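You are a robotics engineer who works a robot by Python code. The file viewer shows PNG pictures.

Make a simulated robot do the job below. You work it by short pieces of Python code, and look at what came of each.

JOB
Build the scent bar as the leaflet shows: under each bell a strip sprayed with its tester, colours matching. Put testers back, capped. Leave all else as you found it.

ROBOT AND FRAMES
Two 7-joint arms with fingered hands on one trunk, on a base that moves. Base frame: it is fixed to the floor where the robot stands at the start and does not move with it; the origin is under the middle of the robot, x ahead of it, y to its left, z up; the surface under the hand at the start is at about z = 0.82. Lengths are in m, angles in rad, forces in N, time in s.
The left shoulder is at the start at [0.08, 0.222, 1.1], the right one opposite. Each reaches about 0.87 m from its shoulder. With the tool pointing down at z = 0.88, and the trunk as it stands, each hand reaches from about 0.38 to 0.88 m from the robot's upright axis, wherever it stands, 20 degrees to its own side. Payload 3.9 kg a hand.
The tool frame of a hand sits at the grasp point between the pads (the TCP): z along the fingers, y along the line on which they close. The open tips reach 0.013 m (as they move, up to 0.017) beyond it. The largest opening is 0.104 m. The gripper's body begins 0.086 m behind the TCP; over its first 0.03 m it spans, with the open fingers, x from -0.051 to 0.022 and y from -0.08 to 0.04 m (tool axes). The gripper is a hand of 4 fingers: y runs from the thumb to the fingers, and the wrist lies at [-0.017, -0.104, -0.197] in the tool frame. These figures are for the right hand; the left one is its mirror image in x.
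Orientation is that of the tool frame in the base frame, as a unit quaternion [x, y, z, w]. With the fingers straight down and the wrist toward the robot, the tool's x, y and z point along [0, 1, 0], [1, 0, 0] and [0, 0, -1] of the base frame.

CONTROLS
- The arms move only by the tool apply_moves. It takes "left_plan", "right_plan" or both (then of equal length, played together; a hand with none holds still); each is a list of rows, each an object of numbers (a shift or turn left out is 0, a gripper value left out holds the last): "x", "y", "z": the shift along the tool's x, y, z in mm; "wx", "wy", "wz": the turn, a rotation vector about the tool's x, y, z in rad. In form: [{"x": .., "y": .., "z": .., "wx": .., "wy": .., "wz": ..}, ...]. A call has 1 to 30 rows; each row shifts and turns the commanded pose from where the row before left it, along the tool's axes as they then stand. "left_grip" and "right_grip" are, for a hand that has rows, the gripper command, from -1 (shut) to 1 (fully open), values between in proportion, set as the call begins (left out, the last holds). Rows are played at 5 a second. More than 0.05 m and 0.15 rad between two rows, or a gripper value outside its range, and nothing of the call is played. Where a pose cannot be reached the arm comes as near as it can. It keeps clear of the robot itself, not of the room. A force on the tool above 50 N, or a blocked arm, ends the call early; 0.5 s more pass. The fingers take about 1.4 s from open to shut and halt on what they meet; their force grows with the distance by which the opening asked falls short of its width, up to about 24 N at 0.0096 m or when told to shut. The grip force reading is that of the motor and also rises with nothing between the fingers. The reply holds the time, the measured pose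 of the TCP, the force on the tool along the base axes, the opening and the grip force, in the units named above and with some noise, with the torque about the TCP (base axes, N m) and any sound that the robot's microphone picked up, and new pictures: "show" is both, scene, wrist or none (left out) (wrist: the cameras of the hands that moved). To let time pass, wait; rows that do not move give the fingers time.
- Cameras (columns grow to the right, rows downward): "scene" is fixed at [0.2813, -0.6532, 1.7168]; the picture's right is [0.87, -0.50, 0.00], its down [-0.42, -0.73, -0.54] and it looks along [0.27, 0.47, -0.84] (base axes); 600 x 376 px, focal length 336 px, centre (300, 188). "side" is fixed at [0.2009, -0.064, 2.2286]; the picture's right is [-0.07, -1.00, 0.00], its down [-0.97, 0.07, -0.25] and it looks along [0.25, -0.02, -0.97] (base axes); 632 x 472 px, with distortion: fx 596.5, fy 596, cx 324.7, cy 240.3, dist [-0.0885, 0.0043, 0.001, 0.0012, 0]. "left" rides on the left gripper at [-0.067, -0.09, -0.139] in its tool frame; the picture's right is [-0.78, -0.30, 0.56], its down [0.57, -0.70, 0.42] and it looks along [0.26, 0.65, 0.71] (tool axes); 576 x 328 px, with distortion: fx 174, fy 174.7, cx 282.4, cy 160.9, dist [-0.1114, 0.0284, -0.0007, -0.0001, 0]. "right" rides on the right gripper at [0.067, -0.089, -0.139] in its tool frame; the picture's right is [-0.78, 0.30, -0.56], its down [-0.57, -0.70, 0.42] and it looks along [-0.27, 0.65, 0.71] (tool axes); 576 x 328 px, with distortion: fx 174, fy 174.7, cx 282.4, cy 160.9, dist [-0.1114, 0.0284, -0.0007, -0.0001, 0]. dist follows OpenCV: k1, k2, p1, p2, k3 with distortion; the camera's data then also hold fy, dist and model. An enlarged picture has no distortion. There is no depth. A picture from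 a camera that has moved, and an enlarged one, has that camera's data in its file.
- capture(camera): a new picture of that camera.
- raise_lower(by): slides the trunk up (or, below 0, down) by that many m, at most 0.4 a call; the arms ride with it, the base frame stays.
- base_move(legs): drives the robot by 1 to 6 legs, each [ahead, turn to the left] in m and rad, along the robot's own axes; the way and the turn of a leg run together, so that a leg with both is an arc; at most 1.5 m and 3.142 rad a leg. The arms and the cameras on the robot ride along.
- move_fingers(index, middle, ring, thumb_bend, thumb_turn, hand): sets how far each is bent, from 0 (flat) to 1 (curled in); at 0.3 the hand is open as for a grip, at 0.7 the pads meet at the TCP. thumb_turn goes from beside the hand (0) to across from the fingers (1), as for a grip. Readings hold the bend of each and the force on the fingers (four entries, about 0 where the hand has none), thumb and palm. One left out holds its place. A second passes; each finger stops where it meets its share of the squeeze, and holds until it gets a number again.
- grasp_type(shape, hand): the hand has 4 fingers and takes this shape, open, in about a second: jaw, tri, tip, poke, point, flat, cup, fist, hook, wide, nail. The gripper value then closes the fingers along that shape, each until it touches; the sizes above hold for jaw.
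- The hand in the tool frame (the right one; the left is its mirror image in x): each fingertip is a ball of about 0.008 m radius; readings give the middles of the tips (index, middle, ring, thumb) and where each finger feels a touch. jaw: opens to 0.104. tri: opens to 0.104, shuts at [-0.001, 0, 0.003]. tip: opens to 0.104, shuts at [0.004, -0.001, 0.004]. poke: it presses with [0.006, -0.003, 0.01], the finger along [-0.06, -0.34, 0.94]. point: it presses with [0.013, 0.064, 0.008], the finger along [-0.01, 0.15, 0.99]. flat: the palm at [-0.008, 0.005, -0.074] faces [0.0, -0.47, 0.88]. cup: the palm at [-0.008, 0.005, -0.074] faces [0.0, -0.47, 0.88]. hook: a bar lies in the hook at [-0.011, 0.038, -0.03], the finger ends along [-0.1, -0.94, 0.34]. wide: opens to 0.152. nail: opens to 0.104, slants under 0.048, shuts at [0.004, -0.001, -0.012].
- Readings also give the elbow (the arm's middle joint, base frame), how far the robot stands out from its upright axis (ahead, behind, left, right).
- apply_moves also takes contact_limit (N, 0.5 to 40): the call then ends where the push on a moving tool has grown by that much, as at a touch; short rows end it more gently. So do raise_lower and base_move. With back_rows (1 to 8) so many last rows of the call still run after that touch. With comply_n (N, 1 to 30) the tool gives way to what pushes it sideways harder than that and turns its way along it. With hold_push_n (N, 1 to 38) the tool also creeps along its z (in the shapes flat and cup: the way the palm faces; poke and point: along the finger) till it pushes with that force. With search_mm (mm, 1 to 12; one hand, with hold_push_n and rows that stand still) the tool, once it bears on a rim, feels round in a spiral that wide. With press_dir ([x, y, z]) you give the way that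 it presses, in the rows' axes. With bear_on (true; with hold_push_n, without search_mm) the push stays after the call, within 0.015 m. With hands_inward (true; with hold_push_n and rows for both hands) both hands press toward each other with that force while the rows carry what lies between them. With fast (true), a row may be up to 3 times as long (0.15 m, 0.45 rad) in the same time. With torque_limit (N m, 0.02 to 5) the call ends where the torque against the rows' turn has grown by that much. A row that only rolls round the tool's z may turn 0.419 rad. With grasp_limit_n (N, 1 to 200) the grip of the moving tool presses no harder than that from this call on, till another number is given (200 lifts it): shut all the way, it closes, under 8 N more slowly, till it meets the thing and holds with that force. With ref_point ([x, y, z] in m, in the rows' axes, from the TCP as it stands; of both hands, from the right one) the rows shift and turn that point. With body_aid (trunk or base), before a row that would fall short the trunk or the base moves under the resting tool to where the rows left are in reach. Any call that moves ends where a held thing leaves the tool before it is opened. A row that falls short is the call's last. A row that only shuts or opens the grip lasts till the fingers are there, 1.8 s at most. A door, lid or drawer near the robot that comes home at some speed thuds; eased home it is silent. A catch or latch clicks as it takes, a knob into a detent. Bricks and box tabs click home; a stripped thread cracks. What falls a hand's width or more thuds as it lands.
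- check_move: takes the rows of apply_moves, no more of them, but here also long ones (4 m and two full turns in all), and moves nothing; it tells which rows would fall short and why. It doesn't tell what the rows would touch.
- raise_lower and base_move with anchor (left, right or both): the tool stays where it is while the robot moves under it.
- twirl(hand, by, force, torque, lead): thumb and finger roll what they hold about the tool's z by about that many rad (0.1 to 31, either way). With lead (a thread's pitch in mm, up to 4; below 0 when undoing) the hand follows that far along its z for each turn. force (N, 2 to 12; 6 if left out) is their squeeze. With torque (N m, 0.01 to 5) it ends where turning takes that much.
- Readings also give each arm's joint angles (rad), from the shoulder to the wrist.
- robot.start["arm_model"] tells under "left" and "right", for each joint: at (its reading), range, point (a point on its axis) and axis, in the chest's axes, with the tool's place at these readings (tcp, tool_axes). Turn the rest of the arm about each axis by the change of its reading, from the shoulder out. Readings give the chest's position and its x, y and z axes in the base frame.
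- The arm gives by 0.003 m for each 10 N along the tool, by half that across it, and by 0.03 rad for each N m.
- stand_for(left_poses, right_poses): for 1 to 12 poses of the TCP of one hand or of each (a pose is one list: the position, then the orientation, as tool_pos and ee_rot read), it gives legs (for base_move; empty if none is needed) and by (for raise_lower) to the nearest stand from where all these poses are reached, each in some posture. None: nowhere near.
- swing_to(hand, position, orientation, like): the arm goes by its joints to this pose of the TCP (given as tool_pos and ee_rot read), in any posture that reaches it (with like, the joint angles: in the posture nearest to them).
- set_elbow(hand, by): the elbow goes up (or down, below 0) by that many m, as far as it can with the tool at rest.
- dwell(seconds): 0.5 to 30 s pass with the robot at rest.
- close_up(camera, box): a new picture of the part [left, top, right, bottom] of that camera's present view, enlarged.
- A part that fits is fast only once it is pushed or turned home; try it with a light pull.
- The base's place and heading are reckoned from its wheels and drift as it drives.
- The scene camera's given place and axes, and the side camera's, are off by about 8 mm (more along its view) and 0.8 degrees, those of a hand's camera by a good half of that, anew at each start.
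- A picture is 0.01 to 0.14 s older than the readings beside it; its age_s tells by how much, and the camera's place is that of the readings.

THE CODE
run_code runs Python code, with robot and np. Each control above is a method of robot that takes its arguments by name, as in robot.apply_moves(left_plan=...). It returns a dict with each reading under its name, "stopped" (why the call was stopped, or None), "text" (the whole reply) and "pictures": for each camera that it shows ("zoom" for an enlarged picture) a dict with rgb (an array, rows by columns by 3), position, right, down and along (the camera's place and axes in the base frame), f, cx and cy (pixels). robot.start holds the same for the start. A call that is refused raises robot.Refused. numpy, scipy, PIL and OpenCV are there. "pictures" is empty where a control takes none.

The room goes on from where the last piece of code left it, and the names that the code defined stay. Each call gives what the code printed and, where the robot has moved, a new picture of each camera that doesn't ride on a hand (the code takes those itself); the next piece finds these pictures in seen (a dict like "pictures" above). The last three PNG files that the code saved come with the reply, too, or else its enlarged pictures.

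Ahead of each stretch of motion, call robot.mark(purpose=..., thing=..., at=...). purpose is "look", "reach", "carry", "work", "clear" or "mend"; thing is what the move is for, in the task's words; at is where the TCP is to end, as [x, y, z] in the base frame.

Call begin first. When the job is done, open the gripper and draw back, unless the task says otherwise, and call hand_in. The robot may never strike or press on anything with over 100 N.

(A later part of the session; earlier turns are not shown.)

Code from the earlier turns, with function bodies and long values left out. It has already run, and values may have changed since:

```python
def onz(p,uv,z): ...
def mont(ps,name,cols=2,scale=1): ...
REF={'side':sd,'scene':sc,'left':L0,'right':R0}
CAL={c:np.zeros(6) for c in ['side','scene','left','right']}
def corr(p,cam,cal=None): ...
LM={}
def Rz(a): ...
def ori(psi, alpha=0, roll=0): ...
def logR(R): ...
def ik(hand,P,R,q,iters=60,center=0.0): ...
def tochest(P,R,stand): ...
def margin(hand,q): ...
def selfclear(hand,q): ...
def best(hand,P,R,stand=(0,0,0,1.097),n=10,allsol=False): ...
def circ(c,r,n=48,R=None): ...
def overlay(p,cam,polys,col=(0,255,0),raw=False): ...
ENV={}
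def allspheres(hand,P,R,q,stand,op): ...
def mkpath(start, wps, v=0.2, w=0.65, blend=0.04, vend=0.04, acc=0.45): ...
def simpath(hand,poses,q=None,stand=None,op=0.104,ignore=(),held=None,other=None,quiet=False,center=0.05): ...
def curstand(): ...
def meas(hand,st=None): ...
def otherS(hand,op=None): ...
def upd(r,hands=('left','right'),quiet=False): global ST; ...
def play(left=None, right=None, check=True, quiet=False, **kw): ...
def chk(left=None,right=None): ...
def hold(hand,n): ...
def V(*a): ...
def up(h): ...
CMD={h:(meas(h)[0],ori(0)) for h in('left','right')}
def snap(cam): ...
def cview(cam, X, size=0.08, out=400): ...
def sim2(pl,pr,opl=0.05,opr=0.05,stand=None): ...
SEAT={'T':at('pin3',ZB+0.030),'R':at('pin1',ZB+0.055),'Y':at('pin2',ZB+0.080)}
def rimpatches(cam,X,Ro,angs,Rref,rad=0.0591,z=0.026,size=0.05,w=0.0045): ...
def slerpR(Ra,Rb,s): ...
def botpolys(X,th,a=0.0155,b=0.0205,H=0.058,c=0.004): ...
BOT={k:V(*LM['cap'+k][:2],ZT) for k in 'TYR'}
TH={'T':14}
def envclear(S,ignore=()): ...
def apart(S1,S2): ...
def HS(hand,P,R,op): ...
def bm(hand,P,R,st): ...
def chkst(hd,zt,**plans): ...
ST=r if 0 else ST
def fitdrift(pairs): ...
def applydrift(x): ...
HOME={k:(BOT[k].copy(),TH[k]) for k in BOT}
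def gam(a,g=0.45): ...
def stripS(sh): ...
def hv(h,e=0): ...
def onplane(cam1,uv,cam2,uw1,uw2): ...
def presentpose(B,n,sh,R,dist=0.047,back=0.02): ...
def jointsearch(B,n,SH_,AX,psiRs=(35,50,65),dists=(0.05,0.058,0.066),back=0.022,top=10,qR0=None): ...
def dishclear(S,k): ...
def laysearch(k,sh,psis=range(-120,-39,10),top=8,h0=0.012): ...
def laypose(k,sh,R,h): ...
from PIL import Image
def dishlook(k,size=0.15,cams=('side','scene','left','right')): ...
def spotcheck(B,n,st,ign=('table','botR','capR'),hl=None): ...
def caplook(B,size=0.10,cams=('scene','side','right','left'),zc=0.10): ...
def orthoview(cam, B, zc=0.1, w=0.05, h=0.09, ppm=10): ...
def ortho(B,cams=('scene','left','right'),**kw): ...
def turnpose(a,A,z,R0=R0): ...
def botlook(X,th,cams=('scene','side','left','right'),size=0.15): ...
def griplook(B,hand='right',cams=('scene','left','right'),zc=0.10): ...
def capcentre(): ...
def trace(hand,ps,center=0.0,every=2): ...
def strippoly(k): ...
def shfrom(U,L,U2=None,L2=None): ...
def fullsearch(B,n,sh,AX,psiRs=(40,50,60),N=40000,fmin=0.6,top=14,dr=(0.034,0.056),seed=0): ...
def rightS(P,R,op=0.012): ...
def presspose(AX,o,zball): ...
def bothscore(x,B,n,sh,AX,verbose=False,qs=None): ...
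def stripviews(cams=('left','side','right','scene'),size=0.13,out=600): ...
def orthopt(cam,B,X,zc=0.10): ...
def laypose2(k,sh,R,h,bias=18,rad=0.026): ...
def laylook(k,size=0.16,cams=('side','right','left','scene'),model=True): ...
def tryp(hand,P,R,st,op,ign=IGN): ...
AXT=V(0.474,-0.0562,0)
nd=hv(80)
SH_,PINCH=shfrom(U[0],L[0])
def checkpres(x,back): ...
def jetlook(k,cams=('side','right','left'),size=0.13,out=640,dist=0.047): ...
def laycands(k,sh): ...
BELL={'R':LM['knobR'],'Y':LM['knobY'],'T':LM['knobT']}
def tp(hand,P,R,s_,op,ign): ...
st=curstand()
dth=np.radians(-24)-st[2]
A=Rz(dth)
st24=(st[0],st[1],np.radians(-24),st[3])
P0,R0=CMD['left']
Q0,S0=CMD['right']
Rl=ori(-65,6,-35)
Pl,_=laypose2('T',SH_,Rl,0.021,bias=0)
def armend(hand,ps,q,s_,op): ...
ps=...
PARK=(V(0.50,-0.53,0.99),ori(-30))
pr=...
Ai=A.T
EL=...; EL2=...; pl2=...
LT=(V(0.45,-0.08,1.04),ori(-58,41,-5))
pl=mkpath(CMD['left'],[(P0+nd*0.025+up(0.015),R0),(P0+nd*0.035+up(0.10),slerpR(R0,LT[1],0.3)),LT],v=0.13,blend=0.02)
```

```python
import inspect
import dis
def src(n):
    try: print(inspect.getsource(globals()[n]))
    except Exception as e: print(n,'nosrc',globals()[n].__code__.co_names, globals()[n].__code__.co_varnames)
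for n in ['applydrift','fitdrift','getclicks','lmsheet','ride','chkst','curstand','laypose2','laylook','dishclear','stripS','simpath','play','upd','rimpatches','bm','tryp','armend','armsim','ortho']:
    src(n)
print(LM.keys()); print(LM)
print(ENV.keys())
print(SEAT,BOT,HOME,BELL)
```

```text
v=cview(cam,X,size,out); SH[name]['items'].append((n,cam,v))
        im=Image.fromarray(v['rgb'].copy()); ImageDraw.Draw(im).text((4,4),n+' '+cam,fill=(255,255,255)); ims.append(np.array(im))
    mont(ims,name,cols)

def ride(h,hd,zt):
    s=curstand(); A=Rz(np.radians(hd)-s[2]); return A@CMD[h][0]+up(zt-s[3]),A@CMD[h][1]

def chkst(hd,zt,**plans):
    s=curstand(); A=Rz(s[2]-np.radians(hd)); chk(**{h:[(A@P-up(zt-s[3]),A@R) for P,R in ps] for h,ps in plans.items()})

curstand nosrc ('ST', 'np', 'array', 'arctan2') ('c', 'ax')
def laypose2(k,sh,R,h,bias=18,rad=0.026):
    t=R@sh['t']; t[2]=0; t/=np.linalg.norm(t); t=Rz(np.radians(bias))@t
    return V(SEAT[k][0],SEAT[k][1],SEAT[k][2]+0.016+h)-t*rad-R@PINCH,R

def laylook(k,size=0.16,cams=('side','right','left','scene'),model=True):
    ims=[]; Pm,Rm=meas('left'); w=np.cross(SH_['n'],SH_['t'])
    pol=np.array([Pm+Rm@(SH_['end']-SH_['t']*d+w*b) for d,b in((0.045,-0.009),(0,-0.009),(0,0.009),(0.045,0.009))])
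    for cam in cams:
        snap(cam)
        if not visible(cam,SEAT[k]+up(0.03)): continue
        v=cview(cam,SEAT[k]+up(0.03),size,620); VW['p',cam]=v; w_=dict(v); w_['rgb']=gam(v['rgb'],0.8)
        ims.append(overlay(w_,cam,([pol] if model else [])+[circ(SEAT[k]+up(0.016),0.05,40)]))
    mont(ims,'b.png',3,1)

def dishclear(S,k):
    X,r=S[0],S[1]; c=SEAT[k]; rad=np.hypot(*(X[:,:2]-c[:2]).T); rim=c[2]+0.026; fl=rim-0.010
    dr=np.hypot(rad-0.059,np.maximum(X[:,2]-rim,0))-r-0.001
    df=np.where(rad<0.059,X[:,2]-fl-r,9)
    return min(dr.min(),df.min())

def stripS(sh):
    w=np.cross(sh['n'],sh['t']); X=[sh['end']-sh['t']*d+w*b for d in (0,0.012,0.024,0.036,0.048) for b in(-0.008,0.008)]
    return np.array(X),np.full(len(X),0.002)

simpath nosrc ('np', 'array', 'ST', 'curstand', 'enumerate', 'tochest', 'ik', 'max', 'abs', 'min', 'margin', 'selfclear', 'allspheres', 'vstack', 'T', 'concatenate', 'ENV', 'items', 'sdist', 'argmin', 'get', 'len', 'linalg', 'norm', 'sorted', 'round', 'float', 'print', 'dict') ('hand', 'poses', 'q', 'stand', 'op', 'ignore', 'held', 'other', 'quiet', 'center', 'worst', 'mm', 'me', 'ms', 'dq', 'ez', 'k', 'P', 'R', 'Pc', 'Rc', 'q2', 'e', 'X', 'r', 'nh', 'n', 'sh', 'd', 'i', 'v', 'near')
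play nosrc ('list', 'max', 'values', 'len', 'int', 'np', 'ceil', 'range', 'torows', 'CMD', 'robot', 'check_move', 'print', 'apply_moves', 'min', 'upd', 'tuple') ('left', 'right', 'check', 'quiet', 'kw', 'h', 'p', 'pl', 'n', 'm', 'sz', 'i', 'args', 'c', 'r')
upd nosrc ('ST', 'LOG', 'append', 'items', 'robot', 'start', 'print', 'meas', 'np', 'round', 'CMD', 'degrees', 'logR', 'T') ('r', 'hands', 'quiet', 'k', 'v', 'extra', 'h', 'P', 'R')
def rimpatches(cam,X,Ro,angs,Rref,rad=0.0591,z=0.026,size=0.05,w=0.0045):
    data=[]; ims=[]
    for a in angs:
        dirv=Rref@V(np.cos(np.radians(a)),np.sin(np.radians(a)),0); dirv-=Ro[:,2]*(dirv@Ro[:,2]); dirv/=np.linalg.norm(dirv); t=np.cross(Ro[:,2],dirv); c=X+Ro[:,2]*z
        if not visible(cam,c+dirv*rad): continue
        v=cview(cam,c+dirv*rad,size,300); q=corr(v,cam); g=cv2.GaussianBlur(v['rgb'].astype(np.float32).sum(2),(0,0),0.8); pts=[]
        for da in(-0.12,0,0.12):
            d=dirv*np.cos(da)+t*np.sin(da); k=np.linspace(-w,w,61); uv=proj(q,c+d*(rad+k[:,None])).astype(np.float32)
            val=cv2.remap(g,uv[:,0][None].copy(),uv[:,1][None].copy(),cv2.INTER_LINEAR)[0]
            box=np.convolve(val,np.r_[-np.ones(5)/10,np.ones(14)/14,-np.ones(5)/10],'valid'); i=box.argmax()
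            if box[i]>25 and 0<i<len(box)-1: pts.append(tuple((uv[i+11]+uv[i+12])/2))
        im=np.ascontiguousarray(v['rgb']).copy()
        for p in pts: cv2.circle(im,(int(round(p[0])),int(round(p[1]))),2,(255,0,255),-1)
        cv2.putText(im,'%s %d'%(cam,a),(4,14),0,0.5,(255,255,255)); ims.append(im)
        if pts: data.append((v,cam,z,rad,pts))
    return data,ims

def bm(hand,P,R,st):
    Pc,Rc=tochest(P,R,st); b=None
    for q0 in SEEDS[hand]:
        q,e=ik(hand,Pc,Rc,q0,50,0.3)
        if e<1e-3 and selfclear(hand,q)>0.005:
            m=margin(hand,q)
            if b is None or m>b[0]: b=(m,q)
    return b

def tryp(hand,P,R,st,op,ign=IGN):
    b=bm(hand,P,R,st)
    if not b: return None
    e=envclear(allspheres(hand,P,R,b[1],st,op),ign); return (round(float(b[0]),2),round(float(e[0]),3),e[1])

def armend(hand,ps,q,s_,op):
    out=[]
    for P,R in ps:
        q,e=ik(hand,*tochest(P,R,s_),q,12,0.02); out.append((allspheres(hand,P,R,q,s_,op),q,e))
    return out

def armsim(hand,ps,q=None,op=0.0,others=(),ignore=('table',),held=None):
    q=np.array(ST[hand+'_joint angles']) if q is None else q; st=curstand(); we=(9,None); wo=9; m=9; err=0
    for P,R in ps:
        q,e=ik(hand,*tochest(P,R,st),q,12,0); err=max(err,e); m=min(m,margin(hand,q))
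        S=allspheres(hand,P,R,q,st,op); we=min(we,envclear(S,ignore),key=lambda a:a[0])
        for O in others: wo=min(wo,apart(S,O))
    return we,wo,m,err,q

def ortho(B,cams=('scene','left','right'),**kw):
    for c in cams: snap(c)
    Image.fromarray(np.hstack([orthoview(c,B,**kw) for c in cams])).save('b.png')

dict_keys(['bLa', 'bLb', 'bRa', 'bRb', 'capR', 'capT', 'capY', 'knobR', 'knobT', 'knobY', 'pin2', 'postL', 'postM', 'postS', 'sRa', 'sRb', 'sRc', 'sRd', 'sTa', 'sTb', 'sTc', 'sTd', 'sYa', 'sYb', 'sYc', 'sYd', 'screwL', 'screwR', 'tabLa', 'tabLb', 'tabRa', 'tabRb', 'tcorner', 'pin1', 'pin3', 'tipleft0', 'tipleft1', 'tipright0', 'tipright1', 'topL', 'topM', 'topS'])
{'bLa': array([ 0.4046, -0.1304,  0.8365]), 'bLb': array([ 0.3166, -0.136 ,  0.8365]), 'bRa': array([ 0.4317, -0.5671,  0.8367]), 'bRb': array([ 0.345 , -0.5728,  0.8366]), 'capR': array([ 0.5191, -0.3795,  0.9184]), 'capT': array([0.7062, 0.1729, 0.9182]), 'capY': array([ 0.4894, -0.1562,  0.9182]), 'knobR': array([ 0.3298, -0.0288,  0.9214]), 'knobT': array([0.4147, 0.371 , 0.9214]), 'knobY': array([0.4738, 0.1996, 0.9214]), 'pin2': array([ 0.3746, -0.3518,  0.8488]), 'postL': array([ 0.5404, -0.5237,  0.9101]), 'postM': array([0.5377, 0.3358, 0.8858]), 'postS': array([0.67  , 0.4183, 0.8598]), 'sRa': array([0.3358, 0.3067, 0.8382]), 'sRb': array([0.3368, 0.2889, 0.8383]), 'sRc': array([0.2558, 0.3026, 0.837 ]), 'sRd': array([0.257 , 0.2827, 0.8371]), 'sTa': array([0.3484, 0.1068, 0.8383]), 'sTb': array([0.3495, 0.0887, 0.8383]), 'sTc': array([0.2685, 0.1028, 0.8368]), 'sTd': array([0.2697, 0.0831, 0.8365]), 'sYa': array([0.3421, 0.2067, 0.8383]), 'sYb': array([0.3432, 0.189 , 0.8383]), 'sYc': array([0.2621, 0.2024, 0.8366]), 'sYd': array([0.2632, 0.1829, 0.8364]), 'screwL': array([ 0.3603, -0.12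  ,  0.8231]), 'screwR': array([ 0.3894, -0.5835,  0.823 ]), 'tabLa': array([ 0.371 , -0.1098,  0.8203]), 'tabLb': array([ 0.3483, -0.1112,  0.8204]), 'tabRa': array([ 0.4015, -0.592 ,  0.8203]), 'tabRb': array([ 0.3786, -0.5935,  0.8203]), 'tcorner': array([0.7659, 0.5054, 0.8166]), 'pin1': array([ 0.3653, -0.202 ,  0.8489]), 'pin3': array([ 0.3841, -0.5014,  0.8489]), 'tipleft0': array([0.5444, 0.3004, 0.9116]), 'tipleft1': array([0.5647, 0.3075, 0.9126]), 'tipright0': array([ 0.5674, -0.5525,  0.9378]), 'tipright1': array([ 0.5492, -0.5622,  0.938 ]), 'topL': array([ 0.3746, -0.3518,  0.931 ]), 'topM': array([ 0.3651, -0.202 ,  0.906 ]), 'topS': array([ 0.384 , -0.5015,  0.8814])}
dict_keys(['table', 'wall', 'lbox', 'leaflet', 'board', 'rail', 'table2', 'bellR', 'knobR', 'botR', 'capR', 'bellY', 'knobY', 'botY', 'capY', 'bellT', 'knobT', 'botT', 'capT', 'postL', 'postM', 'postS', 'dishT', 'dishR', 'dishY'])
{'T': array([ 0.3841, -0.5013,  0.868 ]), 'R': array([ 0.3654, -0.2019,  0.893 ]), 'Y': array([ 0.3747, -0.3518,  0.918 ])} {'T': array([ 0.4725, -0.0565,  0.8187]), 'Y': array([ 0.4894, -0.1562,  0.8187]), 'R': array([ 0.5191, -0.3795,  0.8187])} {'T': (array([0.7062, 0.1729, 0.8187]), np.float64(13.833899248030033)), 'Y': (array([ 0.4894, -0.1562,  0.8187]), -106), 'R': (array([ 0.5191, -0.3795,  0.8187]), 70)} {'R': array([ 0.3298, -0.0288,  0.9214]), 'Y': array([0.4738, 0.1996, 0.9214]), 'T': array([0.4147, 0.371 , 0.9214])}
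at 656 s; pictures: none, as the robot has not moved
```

```python
for c in ('scene','side','left','right'):
    p=snap(c)
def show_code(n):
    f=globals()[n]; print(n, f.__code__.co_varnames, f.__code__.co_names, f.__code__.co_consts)
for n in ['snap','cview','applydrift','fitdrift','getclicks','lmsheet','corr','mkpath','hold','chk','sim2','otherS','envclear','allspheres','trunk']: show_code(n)
a=robot.capture(camera='scene')['pictures']['scene']; b=robot.capture(camera='side')['pictures']['side']
print(a['position'],a['along'],b['position'],b['along'])
Image.fromarray(a['rgb']).resize((1200,752)).save('a.png'); Image.fromarray(b['rgb']).resize((1264,944)).save('b.png')
```

```text
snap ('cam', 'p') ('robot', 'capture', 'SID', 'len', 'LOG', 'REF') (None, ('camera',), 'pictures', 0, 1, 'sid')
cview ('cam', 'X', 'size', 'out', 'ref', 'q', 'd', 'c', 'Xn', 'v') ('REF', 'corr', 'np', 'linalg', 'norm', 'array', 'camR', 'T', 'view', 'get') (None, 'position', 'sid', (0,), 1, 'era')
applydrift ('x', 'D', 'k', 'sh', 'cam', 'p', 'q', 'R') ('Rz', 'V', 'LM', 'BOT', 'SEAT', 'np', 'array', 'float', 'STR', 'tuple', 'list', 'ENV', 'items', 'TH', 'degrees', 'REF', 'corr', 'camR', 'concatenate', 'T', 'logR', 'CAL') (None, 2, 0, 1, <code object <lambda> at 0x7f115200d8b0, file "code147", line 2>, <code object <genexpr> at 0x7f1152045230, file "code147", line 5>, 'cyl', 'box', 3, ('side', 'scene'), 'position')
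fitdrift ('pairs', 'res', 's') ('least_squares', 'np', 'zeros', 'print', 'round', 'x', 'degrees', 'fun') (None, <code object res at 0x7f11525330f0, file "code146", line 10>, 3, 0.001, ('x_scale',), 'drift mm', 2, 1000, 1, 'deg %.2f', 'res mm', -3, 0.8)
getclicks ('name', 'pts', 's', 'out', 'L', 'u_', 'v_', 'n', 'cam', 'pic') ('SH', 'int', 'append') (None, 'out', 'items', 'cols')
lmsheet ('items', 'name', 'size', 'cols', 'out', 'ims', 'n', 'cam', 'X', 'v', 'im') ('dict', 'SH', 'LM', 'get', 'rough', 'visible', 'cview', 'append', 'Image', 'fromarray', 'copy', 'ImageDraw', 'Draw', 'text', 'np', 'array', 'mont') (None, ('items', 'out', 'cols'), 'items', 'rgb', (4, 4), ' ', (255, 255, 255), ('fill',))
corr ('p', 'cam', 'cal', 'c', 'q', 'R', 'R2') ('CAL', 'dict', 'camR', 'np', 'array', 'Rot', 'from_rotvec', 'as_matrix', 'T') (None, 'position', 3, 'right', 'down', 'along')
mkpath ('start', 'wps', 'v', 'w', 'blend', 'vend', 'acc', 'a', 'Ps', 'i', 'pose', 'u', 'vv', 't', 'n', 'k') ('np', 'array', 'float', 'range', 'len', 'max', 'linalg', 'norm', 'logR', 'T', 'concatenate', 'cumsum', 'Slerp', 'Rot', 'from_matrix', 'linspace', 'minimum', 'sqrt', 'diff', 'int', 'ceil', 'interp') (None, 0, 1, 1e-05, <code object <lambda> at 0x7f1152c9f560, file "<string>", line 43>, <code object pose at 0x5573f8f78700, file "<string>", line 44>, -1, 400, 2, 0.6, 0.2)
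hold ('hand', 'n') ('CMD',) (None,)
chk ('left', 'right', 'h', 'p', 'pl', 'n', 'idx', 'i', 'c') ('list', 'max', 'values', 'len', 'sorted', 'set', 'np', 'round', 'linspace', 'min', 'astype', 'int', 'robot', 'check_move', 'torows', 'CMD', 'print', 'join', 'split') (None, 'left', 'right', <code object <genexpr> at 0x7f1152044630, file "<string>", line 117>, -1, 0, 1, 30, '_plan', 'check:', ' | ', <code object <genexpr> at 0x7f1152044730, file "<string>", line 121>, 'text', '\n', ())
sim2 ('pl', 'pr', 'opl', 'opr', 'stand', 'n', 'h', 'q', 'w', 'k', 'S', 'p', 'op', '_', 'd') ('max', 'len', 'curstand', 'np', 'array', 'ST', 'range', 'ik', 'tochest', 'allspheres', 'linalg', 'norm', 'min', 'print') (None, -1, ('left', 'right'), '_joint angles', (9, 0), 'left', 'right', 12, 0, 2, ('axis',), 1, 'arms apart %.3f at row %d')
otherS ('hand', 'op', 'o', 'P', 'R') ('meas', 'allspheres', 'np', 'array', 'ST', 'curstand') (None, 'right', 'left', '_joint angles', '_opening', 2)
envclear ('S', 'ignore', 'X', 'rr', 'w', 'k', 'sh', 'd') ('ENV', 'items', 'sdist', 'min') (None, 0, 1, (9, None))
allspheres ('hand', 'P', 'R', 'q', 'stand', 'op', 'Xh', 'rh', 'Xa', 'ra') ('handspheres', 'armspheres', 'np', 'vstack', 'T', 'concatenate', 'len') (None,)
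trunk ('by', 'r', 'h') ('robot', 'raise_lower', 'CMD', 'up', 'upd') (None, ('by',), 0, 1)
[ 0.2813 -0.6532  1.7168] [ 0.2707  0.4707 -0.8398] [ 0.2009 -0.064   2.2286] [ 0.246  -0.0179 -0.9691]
at 656 s; pictures: a.png, b.png
```

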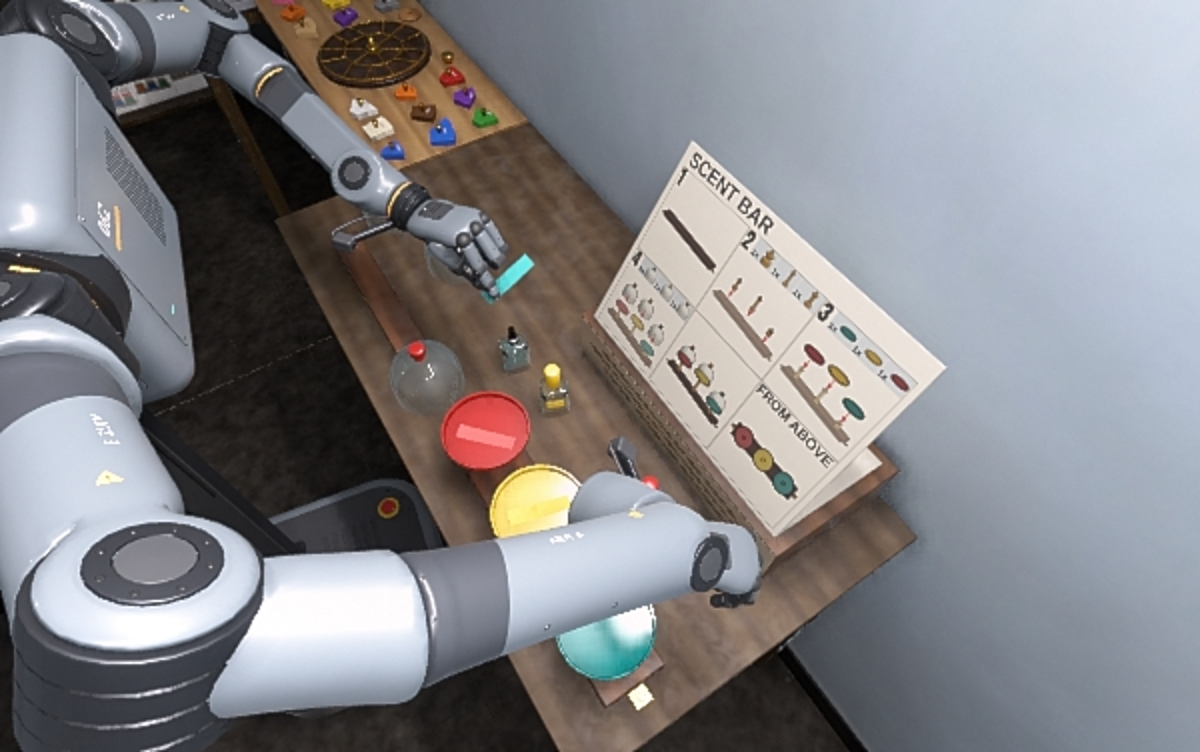

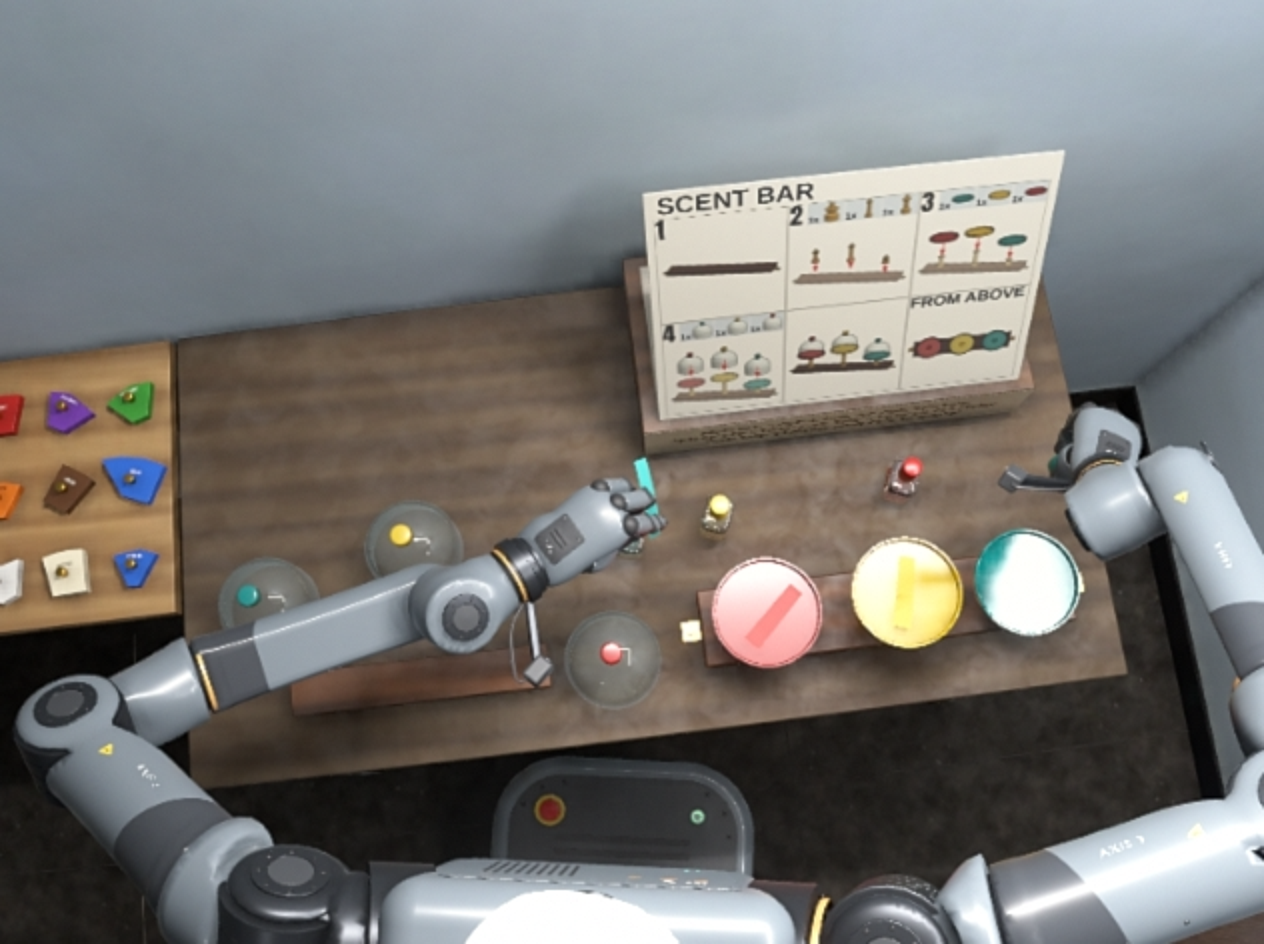

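```python
q=corr(REF['side'],'side')
for uv in [(1137,392),(1180,600),(1215,790),(1075,392),(1200,790)]:
    print(uv, onz(q,(uv[0]/2,uv[1]/2),0.0).round(3), onz(q,(uv[0]/2,uv[1]/2),0.08).round(3))
print(ENV['wall'],ENV['lbox'],ENV['leaflet'])
s0=curstand(); print(s0)
for dth in np.linspace(0,-0.31,6):
    A=Rz(dth); s=(s0[0],s0[1],s0[2]+dth,s0[3]); out=[]
    for h,op in(('left',0.0),('right',0.014)):
        P,R=meas(h); S=allspheres(h,A@P,A@R,np.array(ST[h+'_joint angles']),s,op)
        out.append((h,envclear(S,('table',)),round(float((S[0][:,1]-S[1]).min()),3)))
    print(round(dth,2),out)
```

```text
(1137, 392) [ 0.875 -1.07   0.   ] [ 0.851 -1.033  0.08 ]
(1180, 600) [ 0.458 -1.088  0.   ] [ 0.449 -1.051  0.08 ]
(1215, 790) [ 0.103 -1.1    0.   ] [ 0.106 -1.063  0.08 ]
(1075, 392) [ 0.882 -0.944  0.   ] [ 0.857 -0.912  0.08 ]
(1200, 790) [ 0.105 -1.071  0.   ] [ 0.108 -1.035  0.08 ]
('box', array([ 0.9115, -0.0554,  1.2   ]), array([0.1, 1.5, 1.2]), array([[ 0.9981, -0.062 ,  0.    ],
       [ 0.062 ,  0.9981,  0.    ],
       [ 0.    ,  0.    ,  1.    ]])) ('box', array([ 0.7088, -0.2998,  0.8617]), array([0.112, 0.23 , 0.043]), array([[ 0.9981, -0.062 ,  0.    ],
       [ 0.062 ,  0.9981,  0.    ],
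       [ 0.    ,  0.    ,  1.    ]])) ('box', array([ 0.6838, -0.3017,  1.035 ]), array([0.158, 0.211, 0.003]), array([[ 0.5041, -0.062 , -0.8614],
       [ 0.0313,  0.9981, -0.0535],
       [ 0.8631,  0.    ,  0.5051]]))
(0.0005, -0.0004, np.float64(-0.10942036342490256), 1.3115)
0.0 [('left', (np.float64(0.11340792764723653), 'capT'), -0.098), ('right', (np.float64(0.09747678572358867), 'dishT'), -0.586)]
-0.06 [('left', (np.float64(0.12025250086283981), 'capT'), -0.125), ('right', (np.float64(0.09086420435833553), 'dishT'), -0.616)]
-0.12 [('left', (np.float64(0.11374465560195485), 'dishR'), -0.153), ('right', (np.float64(0.09049363655278164), 'dishT'), -0.645)]
-0.19 [('left', (np.float64(0.10813567711030272), 'dishR'), -0.179), ('right', (np.float64(0.0959522293455991), 'dishT'), -0.67)]
-0.25 [('left', (np.float64(0.1071096475055584), 'dishR'), -0.205), ('right', (np.float64(0.1102230622383695), 'dishT'), -0.694)]
-0.31 [('left', (np.float64(0.1071096475055584), 'dishR'), -0.231), ('right', (np.float64(0.13311691520033445), 'dishT'), -0.714)]
at 656 s; pictures: none, as the robot has not moved
```

```python
robot.mark(purpose='carry',thing='teal strip',at=[0.364,-0.495,0.907])
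s0=curstand(); h0=ST['robot x, y, heading']
r=robot.base_move(legs=[[0,-0.31]])
upd(r,quiet=True); s1=curstand(); print(r['stopped'],s0,s1,h0,ST['robot x, y, heading'])
A=Rz(s1[2]-s0[2])
for h in('left','right'):
    P,R=CMD[h]; CMD[h]=(A@(P-V(s0[0],s0[1],0))+V(s1[0],s1[1],0),A@R)
    Pm,Rm=meas(h); print(h,CMD[h][0].round(4),Pm.round(4),np.degrees(logR(CMD[h][1].T@Rm)).round(2), ST[h+'_opening'],ST[h+'_gripper_force'])
print(r['text'][-400:])
for c in ('scene','side','left','right'): snap(c)
mont([gam(REF['left']['rgb'],0.8),gam(REF['right']['rgb'],0.8)],'a.png',1,2)
```

```text
None (0.0005, -0.0004, np.float64(-0.10942036342490256), 1.3115) (0.0007, 0.0001, np.float64(-0.41192948521828443), 1.3115) [0.0018, 0.0018, -0.108] [0.0024, 0.0022, -0.411]
left [ 0.4061 -0.2098  1.04  ] [ 0.4087 -0.2084  1.0423] [0.   0.03 0.2 ] 0.0002 3.4
right [ 0.3197 -0.6543  0.99  ] [ 0.3199 -0.6525  0.9906] [-0.07 -0.15 -0.15] 0.0136 7.1
0004, -0.0116, 0.0038]]
right_joint angles: [1.599, 1.621, -2.142, 1.583, -1.876, 0.475, -2.15]
right_elbow: [-0.0207, -0.5191, 1.4027]
trunk travel left (down, up): [-0.765, 0.175]
robot x, y, heading: [0.0024, 0.0022, -0.411]
stands out: [0.601, 0.242, 0.521, 0.562]
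chest position: [0.0007, 0.0001, 1.3115]
chest axes: [[0.9164, -0.4004, -0.0004], [0.4004, 0.9164, -0.0005], [0.0005, 0.0003, 1.0]]
at 658 s; pictures: scene, side, a.png
```

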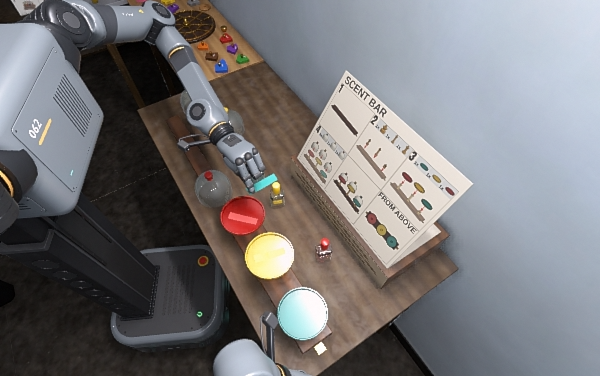

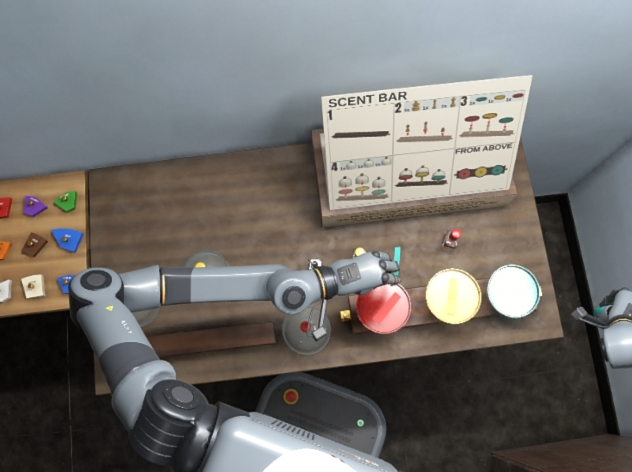

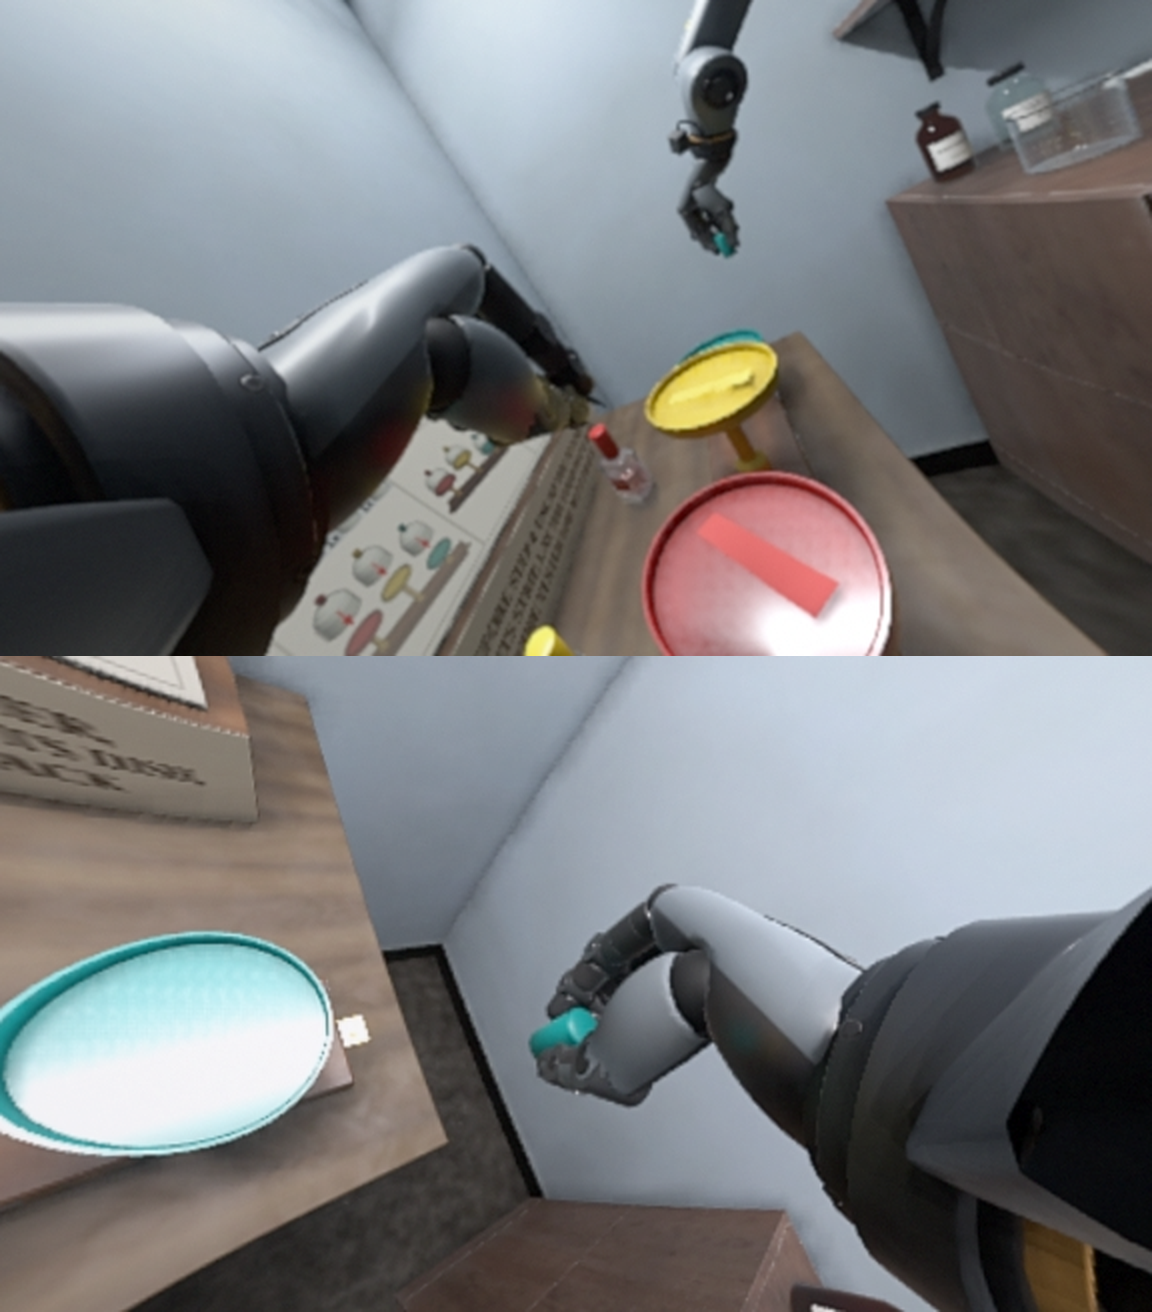

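```python
ims=[]
def rimp(k): return circ(SEAT[k]+up(0.026),0.0591,60)
for cam,X,size,pol in [('left',SEAT['R']+up(0.026),0.17,[rimp('R')]),('left',SEAT['Y']+up(0.026),0.17,[rimp('Y')]),('left',LM['capR']-up(0.04),0.14,[circ(LM['capR'],0.0105,30)]+botpolys(BOT['R'],TH['R'])),
                       ('right',SEAT['T']+up(0.026),0.17,[rimp('T')]),('right',LM['screwR'],0.08,[np.array([LM[n] for n in('tabRa','tabRb')]),np.array([LM[n] for n in('bRa','bRb')]),circ(LM['screwR'],0.003,12)]),('side',SEAT['T']+up(0.026),0.17,[rimp('T')])]:
    v=cview(cam,X,size,600); ims.append(overlay(v,cam,pol))
mont(ims,'a.png',3,1)
print(CAL)
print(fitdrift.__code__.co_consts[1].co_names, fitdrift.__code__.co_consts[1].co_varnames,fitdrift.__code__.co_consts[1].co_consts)
```

```text
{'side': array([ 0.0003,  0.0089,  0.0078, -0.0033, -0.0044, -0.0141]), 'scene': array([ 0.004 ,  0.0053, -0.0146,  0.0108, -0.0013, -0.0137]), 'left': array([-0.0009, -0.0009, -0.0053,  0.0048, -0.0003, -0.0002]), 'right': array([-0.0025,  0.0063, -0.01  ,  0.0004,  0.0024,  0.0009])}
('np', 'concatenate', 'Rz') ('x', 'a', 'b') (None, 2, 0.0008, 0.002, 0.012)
at 658 s; pictures: a.png
```

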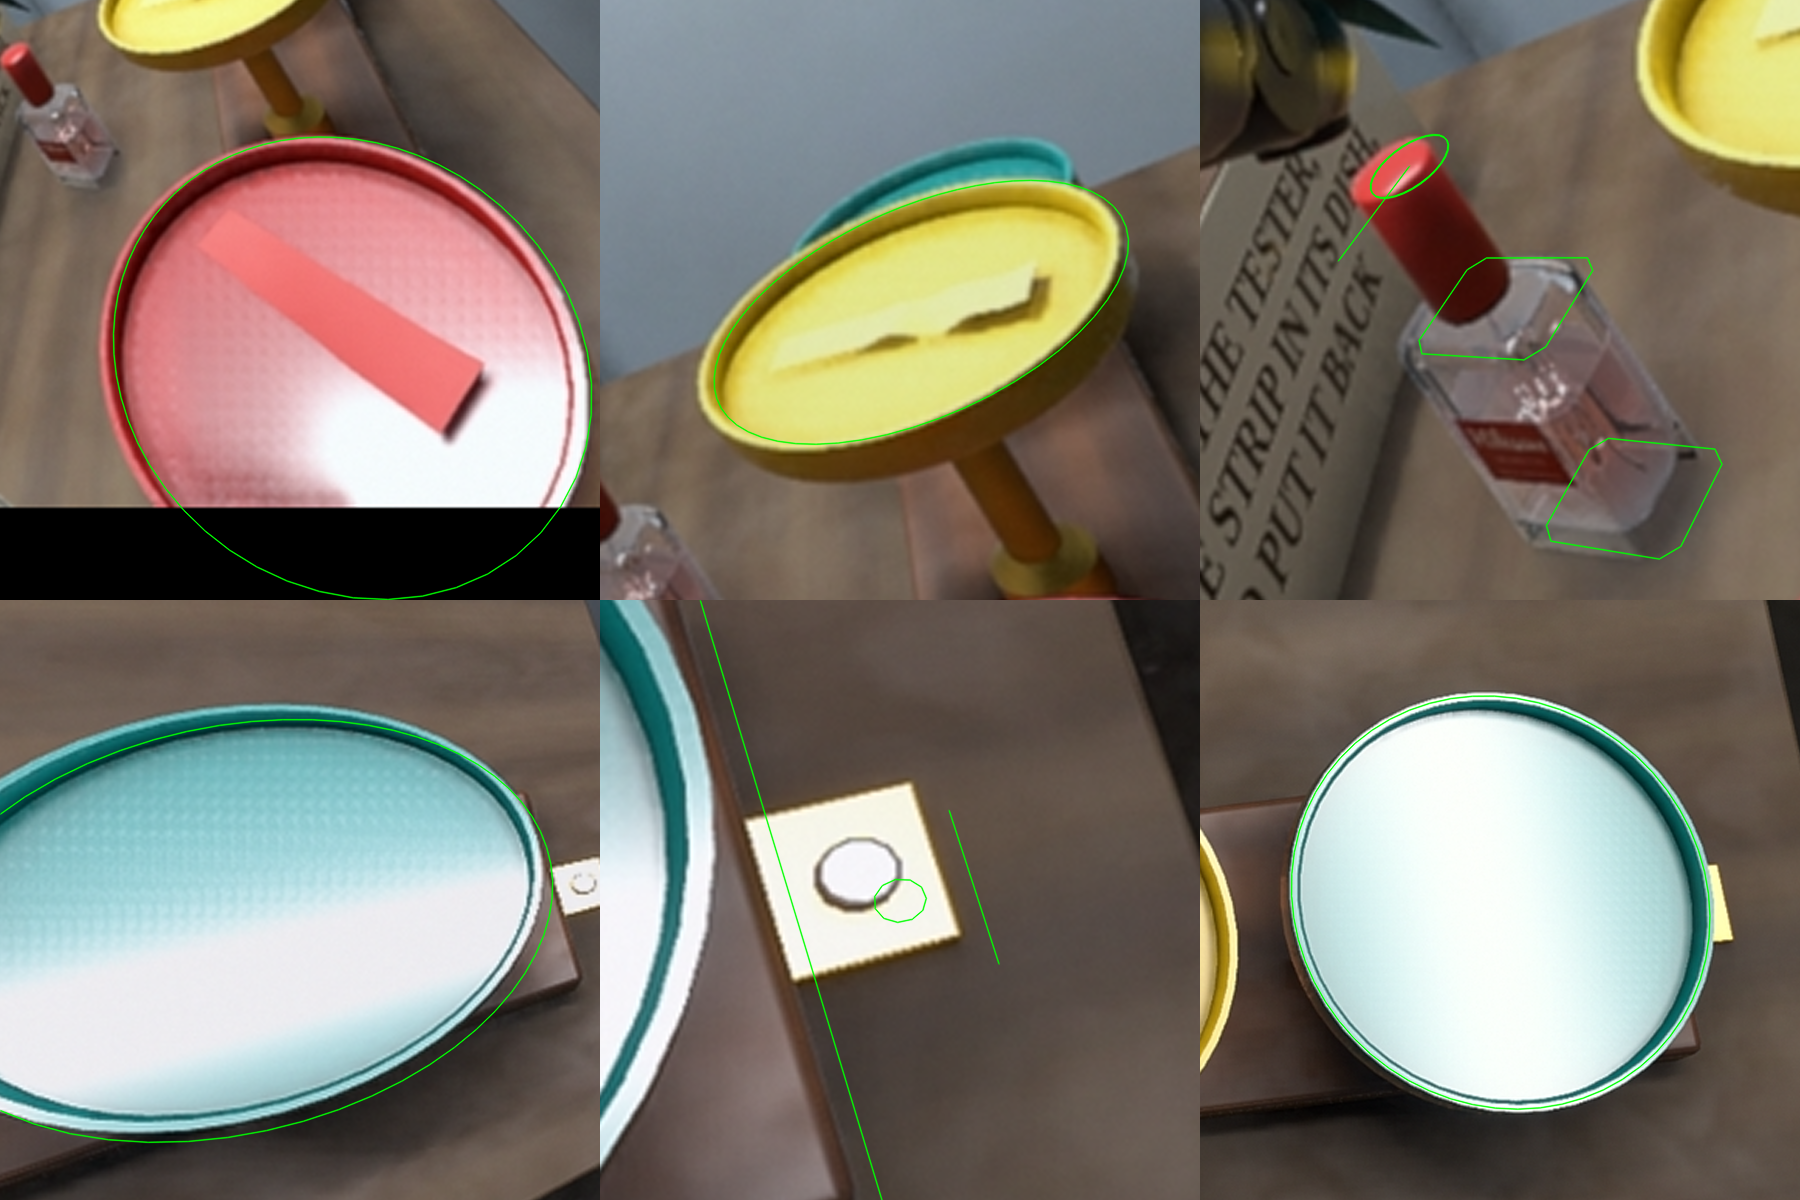

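```python
from scipy.optimize import least_squares
def rimcentre(cam,k,X0,angs=range(0,360,30),w=0.005):
    data,ims=rimpatches(cam,X0,np.eye(3),list(angs),np.eye(3),w=w)
    pts=[]
    for v,c,z,rad,ps in data:
        q=corr(v,c)
        for p in ps: pts.append(onz(q,p,X0[2]+z))
    pts=np.array(pts)
    s=least_squares(lambda x:np.hypot(pts[:,0]-x[0],pts[:,1]-x[1])-0.0591,X0[:2],loss='soft_l1',f_scale=0.0005,x_scale=0.001)
    return s.x,len(pts),np.median(np.abs(s.fun)),ims
res={}
allims=[]
for cam,k in(('left','R'),('left','Y'),('right','T')):
    L=[]
    for i in range(5):
        snap(cam); X0=SEAT[k]+V(0.003,0.003,0)
        c,n,e,ims=rimcentre(cam,k,X0); L.append(c-SEAT[k][:2]); print(cam,k,((c-SEAT[k][:2])*1000).round(1),n,round(e*1000,2))
    res[k]=np.mean(L,0); allims+=ims
mont(allims,'a.png',8,0.75); print({k:(v*1000).round(1) for k,v in res.items()})
```

```text
left R [2.8 1.3] 27 0.25
left R [2.8 1.3] 27 0.24
left R [2.8 1.3] 27 0.25
left R [2.8 1.3] 27 0.24
left R [2.8 1.3] 27 0.25
left Y [ 3.3 -0.2] 22 0.21
left Y [ 3.3 -0.1] 22 0.23
left Y [ 3.3 -0.1] 22 0.23
left Y [ 3.3 -0.1] 22 0.23
left Y [ 3.3 -0.1] 22 0.23
right T [4.4 3.1] 30 0.24
right T [4.4 3.1] 30 0.25
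right T [4.4 3.1] 30 0.25
right T [4.4 3.1] 30 0.24
right T [4.4 3.1] 30 0.24
{'R': array([2.8, 1.3]), 'Y': array([ 3.3, -0.1]), 'T': array([4.4, 3.1])}
at 658 s; pictures: a.png
```

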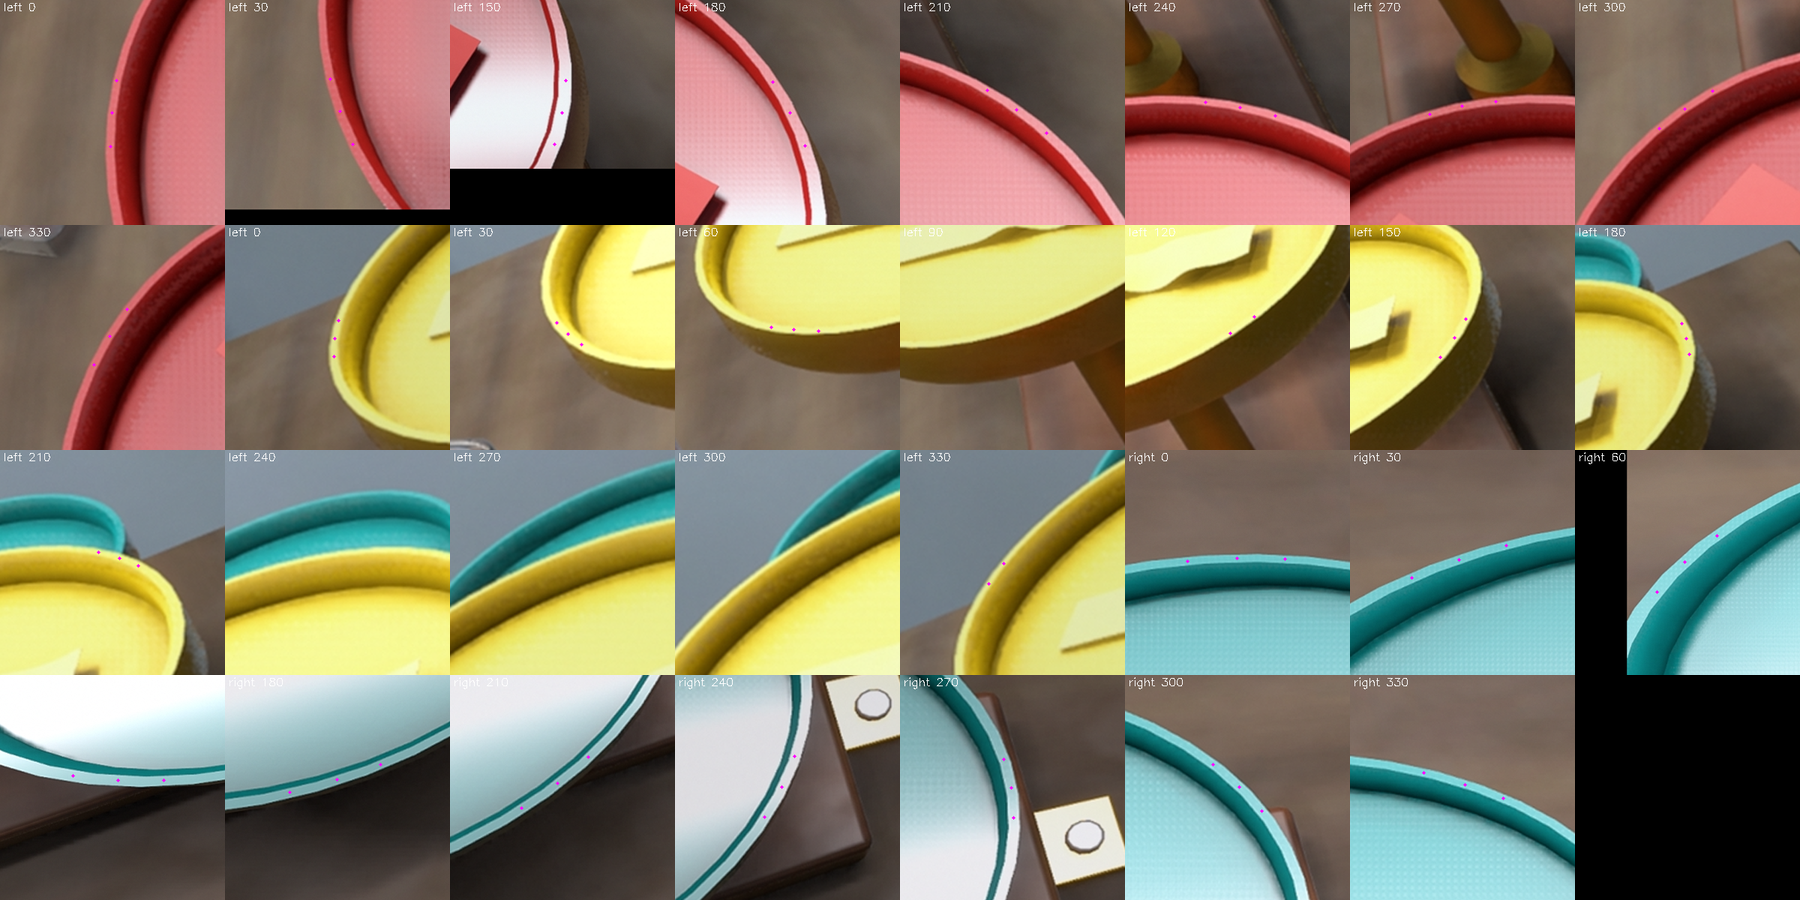

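```python
pairs=[(SEAT[k].copy(),SEAT[k]+V(res[k][0],res[k][1],0)) for k in res]
try:
    xd=fitdrift(pairs)
except Exception as e:
    print('err',e); xd=fitdrift([(a[:2],b[:2]) for a,b in pairs])
print(xd)
def Dm(X,x): 
    X=np.array(X,float); Y=Rz(x[2])@V(X[0],X[1],0)+V(x[0],x[1],0); return np.r_[Y[:2],X[2:]]
print([ (Dm(SEAT[k],xd)-SEAT[k]).round(4) for k in 'RYT'], (Dm(BOT['T'],xd)-BOT['T']).round(4), AXT)
```

```text
err matmul: Input operand 1 has a mismatch in its core dimension 0, with gufunc signature (n?,k),(k,m?)->(n?,m?) (size 3 is different from 2)
drift mm [ 1.4 -0.7] deg 0.33 res mm [-0.3  0.1  0.1  1.6 -0.1 -1.6]
[ 0.0014 -0.0007  0.0058]
[array([0.0025, 0.0014, 0.    ]), array([0.0034, 0.0015, 0.    ]), array([0.0043, 0.0015, 0.    ])] [0.0017 0.002  0.    ] [ 0.474  -0.0562  0.    ]
at 658 s; pictures: none, as the robot has not moved
```

```python
applydrift(xd)
AXT=Dm(AXT,xd); HOME={k:(Dm(v[0],xd),v[1]+np.degrees(xd[2])) for k,v in HOME.items()}
BELL={k:LM['knob'+k].copy() for k in 'RYT'}
print(SEAT,BOT,HOME,BELL,AXT,TH)
Rl=ori(-65,6,-35); Pl=laypose2('T',SH_,Rl,0.021,bias=0); print(Pl, 'strip dir',Rl@SH_['t'],'n',Rl@SH_['n'])
R0=CMD['left'][1]
ps=mkpath(CMD['left'],[(V(0.385,-0.40,1.03),slerpR(R0,Rl,0.7)),(Pl+V(0,0,0.06),Rl),(Pl+up(0.03),Rl)],v=0.16,w=0.6,blend=0.03)
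print(len(ps)); simpath('left',ps+[(Pl+up(0.03-0.005*i),Rl) for i in range(1,7)],op=0.0,held=stripS(SH_),other=otherS('left'),ignore=('dishT',)); chk(left=ps+[(Pl+up(0.01),Rl),(Pl,Rl)])
S=HS('left',Pl,Rl,0.0); print('dishclear',dishclear(S,'T'),dishclear(S,'Y'))
X,r_=stripS(SH_); print((Pl+X@Rl.T-SEAT['T']-up(0.016)).round(3))
print(SH_,PINCH)
```

```text
{'T': array([ 0.3884, -0.4998,  0.868 ]), 'R': array([ 0.3679, -0.2005,  0.893 ]), 'Y': array([ 0.3781, -0.3503,  0.918 ])} {'T': array([ 0.4742, -0.0545,  0.8187]), 'Y': array([ 0.4917, -0.154 ,  0.8187]), 'R': array([ 0.5227, -0.3771,  0.8187])} {'T': (array([0.7066, 0.1763, 0.8187]), np.float64(14.167906191781315)), 'Y': (array([ 0.4917, -0.154 ,  0.8187]), np.float64(-105.66599305624872)), 'R': (array([ 0.5227, -0.3771,  0.8187]), np.float64(70.33400694375128))} {'R': array([ 0.3314, -0.0276,  0.9214]), 'Y': array([0.474 , 0.2017, 0.9214]), 'T': array([0.4139, 0.3727, 0.9214])} [ 0.4757 -0.0541  0.    ] {'T': np.float64(80.33400694375128), 'Y': np.float64(-105.66599305624872), 'R': np.float64(70.33400694375128)}
(array([ 0.3686, -0.4939,  0.9067]), array([[ 0.7424,  0.4746, -0.4728],
       [ 0.3462, -0.876 , -0.3358],
       [-0.5736,  0.0856, -0.8147]])) strip dir [ 0.9339 -0.2163 -0.2848] n [-0.0796 -0.902   0.4244]
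Traceback (most recent call last):
  File "code331", line 7, in <module>
    ps=mkpath(CMD['left'],[(V(0.385,-0.40,1.03),slerpR(R0,Rl,0.7)),(Pl+V(0,0,0.06),Rl),(Pl+up(0.03),Rl)],v=0.16,w=0.6,blend=0.03)
                                                                    ~~^~~~~~~~~~~~
ValueError: setting an array element with a sequence. The requested array has an inhomogeneous shape after 2 dimensions. The detected shape was (2, 3) + inhomogeneous part.
at 658 s; pictures: none, as the robot has not moved
```

```python
Pl,_=laypose2('T',SH_,Rl,0.021,bias=0)
ps=mkpath(CMD['left'],[(V(0.385,-0.40,1.03),slerpR(R0,Rl,0.7)),(Pl+V(0,0,0.06),Rl),(Pl+up(0.03),Rl)],v=0.16,w=0.6,blend=0.03)
print(len(ps)); simpath('left',ps+[(Pl+up(0.03-0.005*i),Rl) for i in range(1,7)],op=0.0,held=stripS(SH_),other=otherS('left'),ignore=('dishT',)); chk(left=ps+[(Pl+up(0.01),Rl),(Pl,Rl)])
S=HS('left',Pl,Rl,0.0); print('dishclear',dishclear(S,'T'),dishclear(S,'Y'))
X,r_=stripS(SH_); print((Pl+X@Rl.T-SEAT['T']-up(0.016)).round(3))
print(SH_,PINCH)
```

```text
12
left rows 18 ikerr 0.000 margin 0.32 self 0.056 dq 0.24 elbowz 1.20 [(3, 'postS', 17, 'held'), (22, 'dishY', 17, 'hand')] q [ 1.37 -0.08 -2.08  0.82  0.86  0.13  1.72]
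check: every row is in reach
dishclear 0.01158276675782078 0.021904881820947714
[[ 0.033 -0.011 -0.004]
 [ 0.038 -0.005  0.009]
 [ 0.022 -0.009 -0.001]
 [ 0.027 -0.003  0.013]
 [ 0.01  -0.006  0.002]
 [ 0.016 -0.     0.016]
 [-0.001 -0.003  0.006]
 [ 0.005  0.003  0.02 ]
 [-0.012 -0.001  0.009]
 [-0.006  0.005  0.023]]
{'end': array([ 0.0479,  0.037 , -0.0049]), 't': array([ 0.7818,  0.6084, -0.1369]), 'n': array([-0.6147,  0.7887, -0.0052])} [-0.0031 -0.0027  0.004 ]
at 658 s; pictures: scene, side
```

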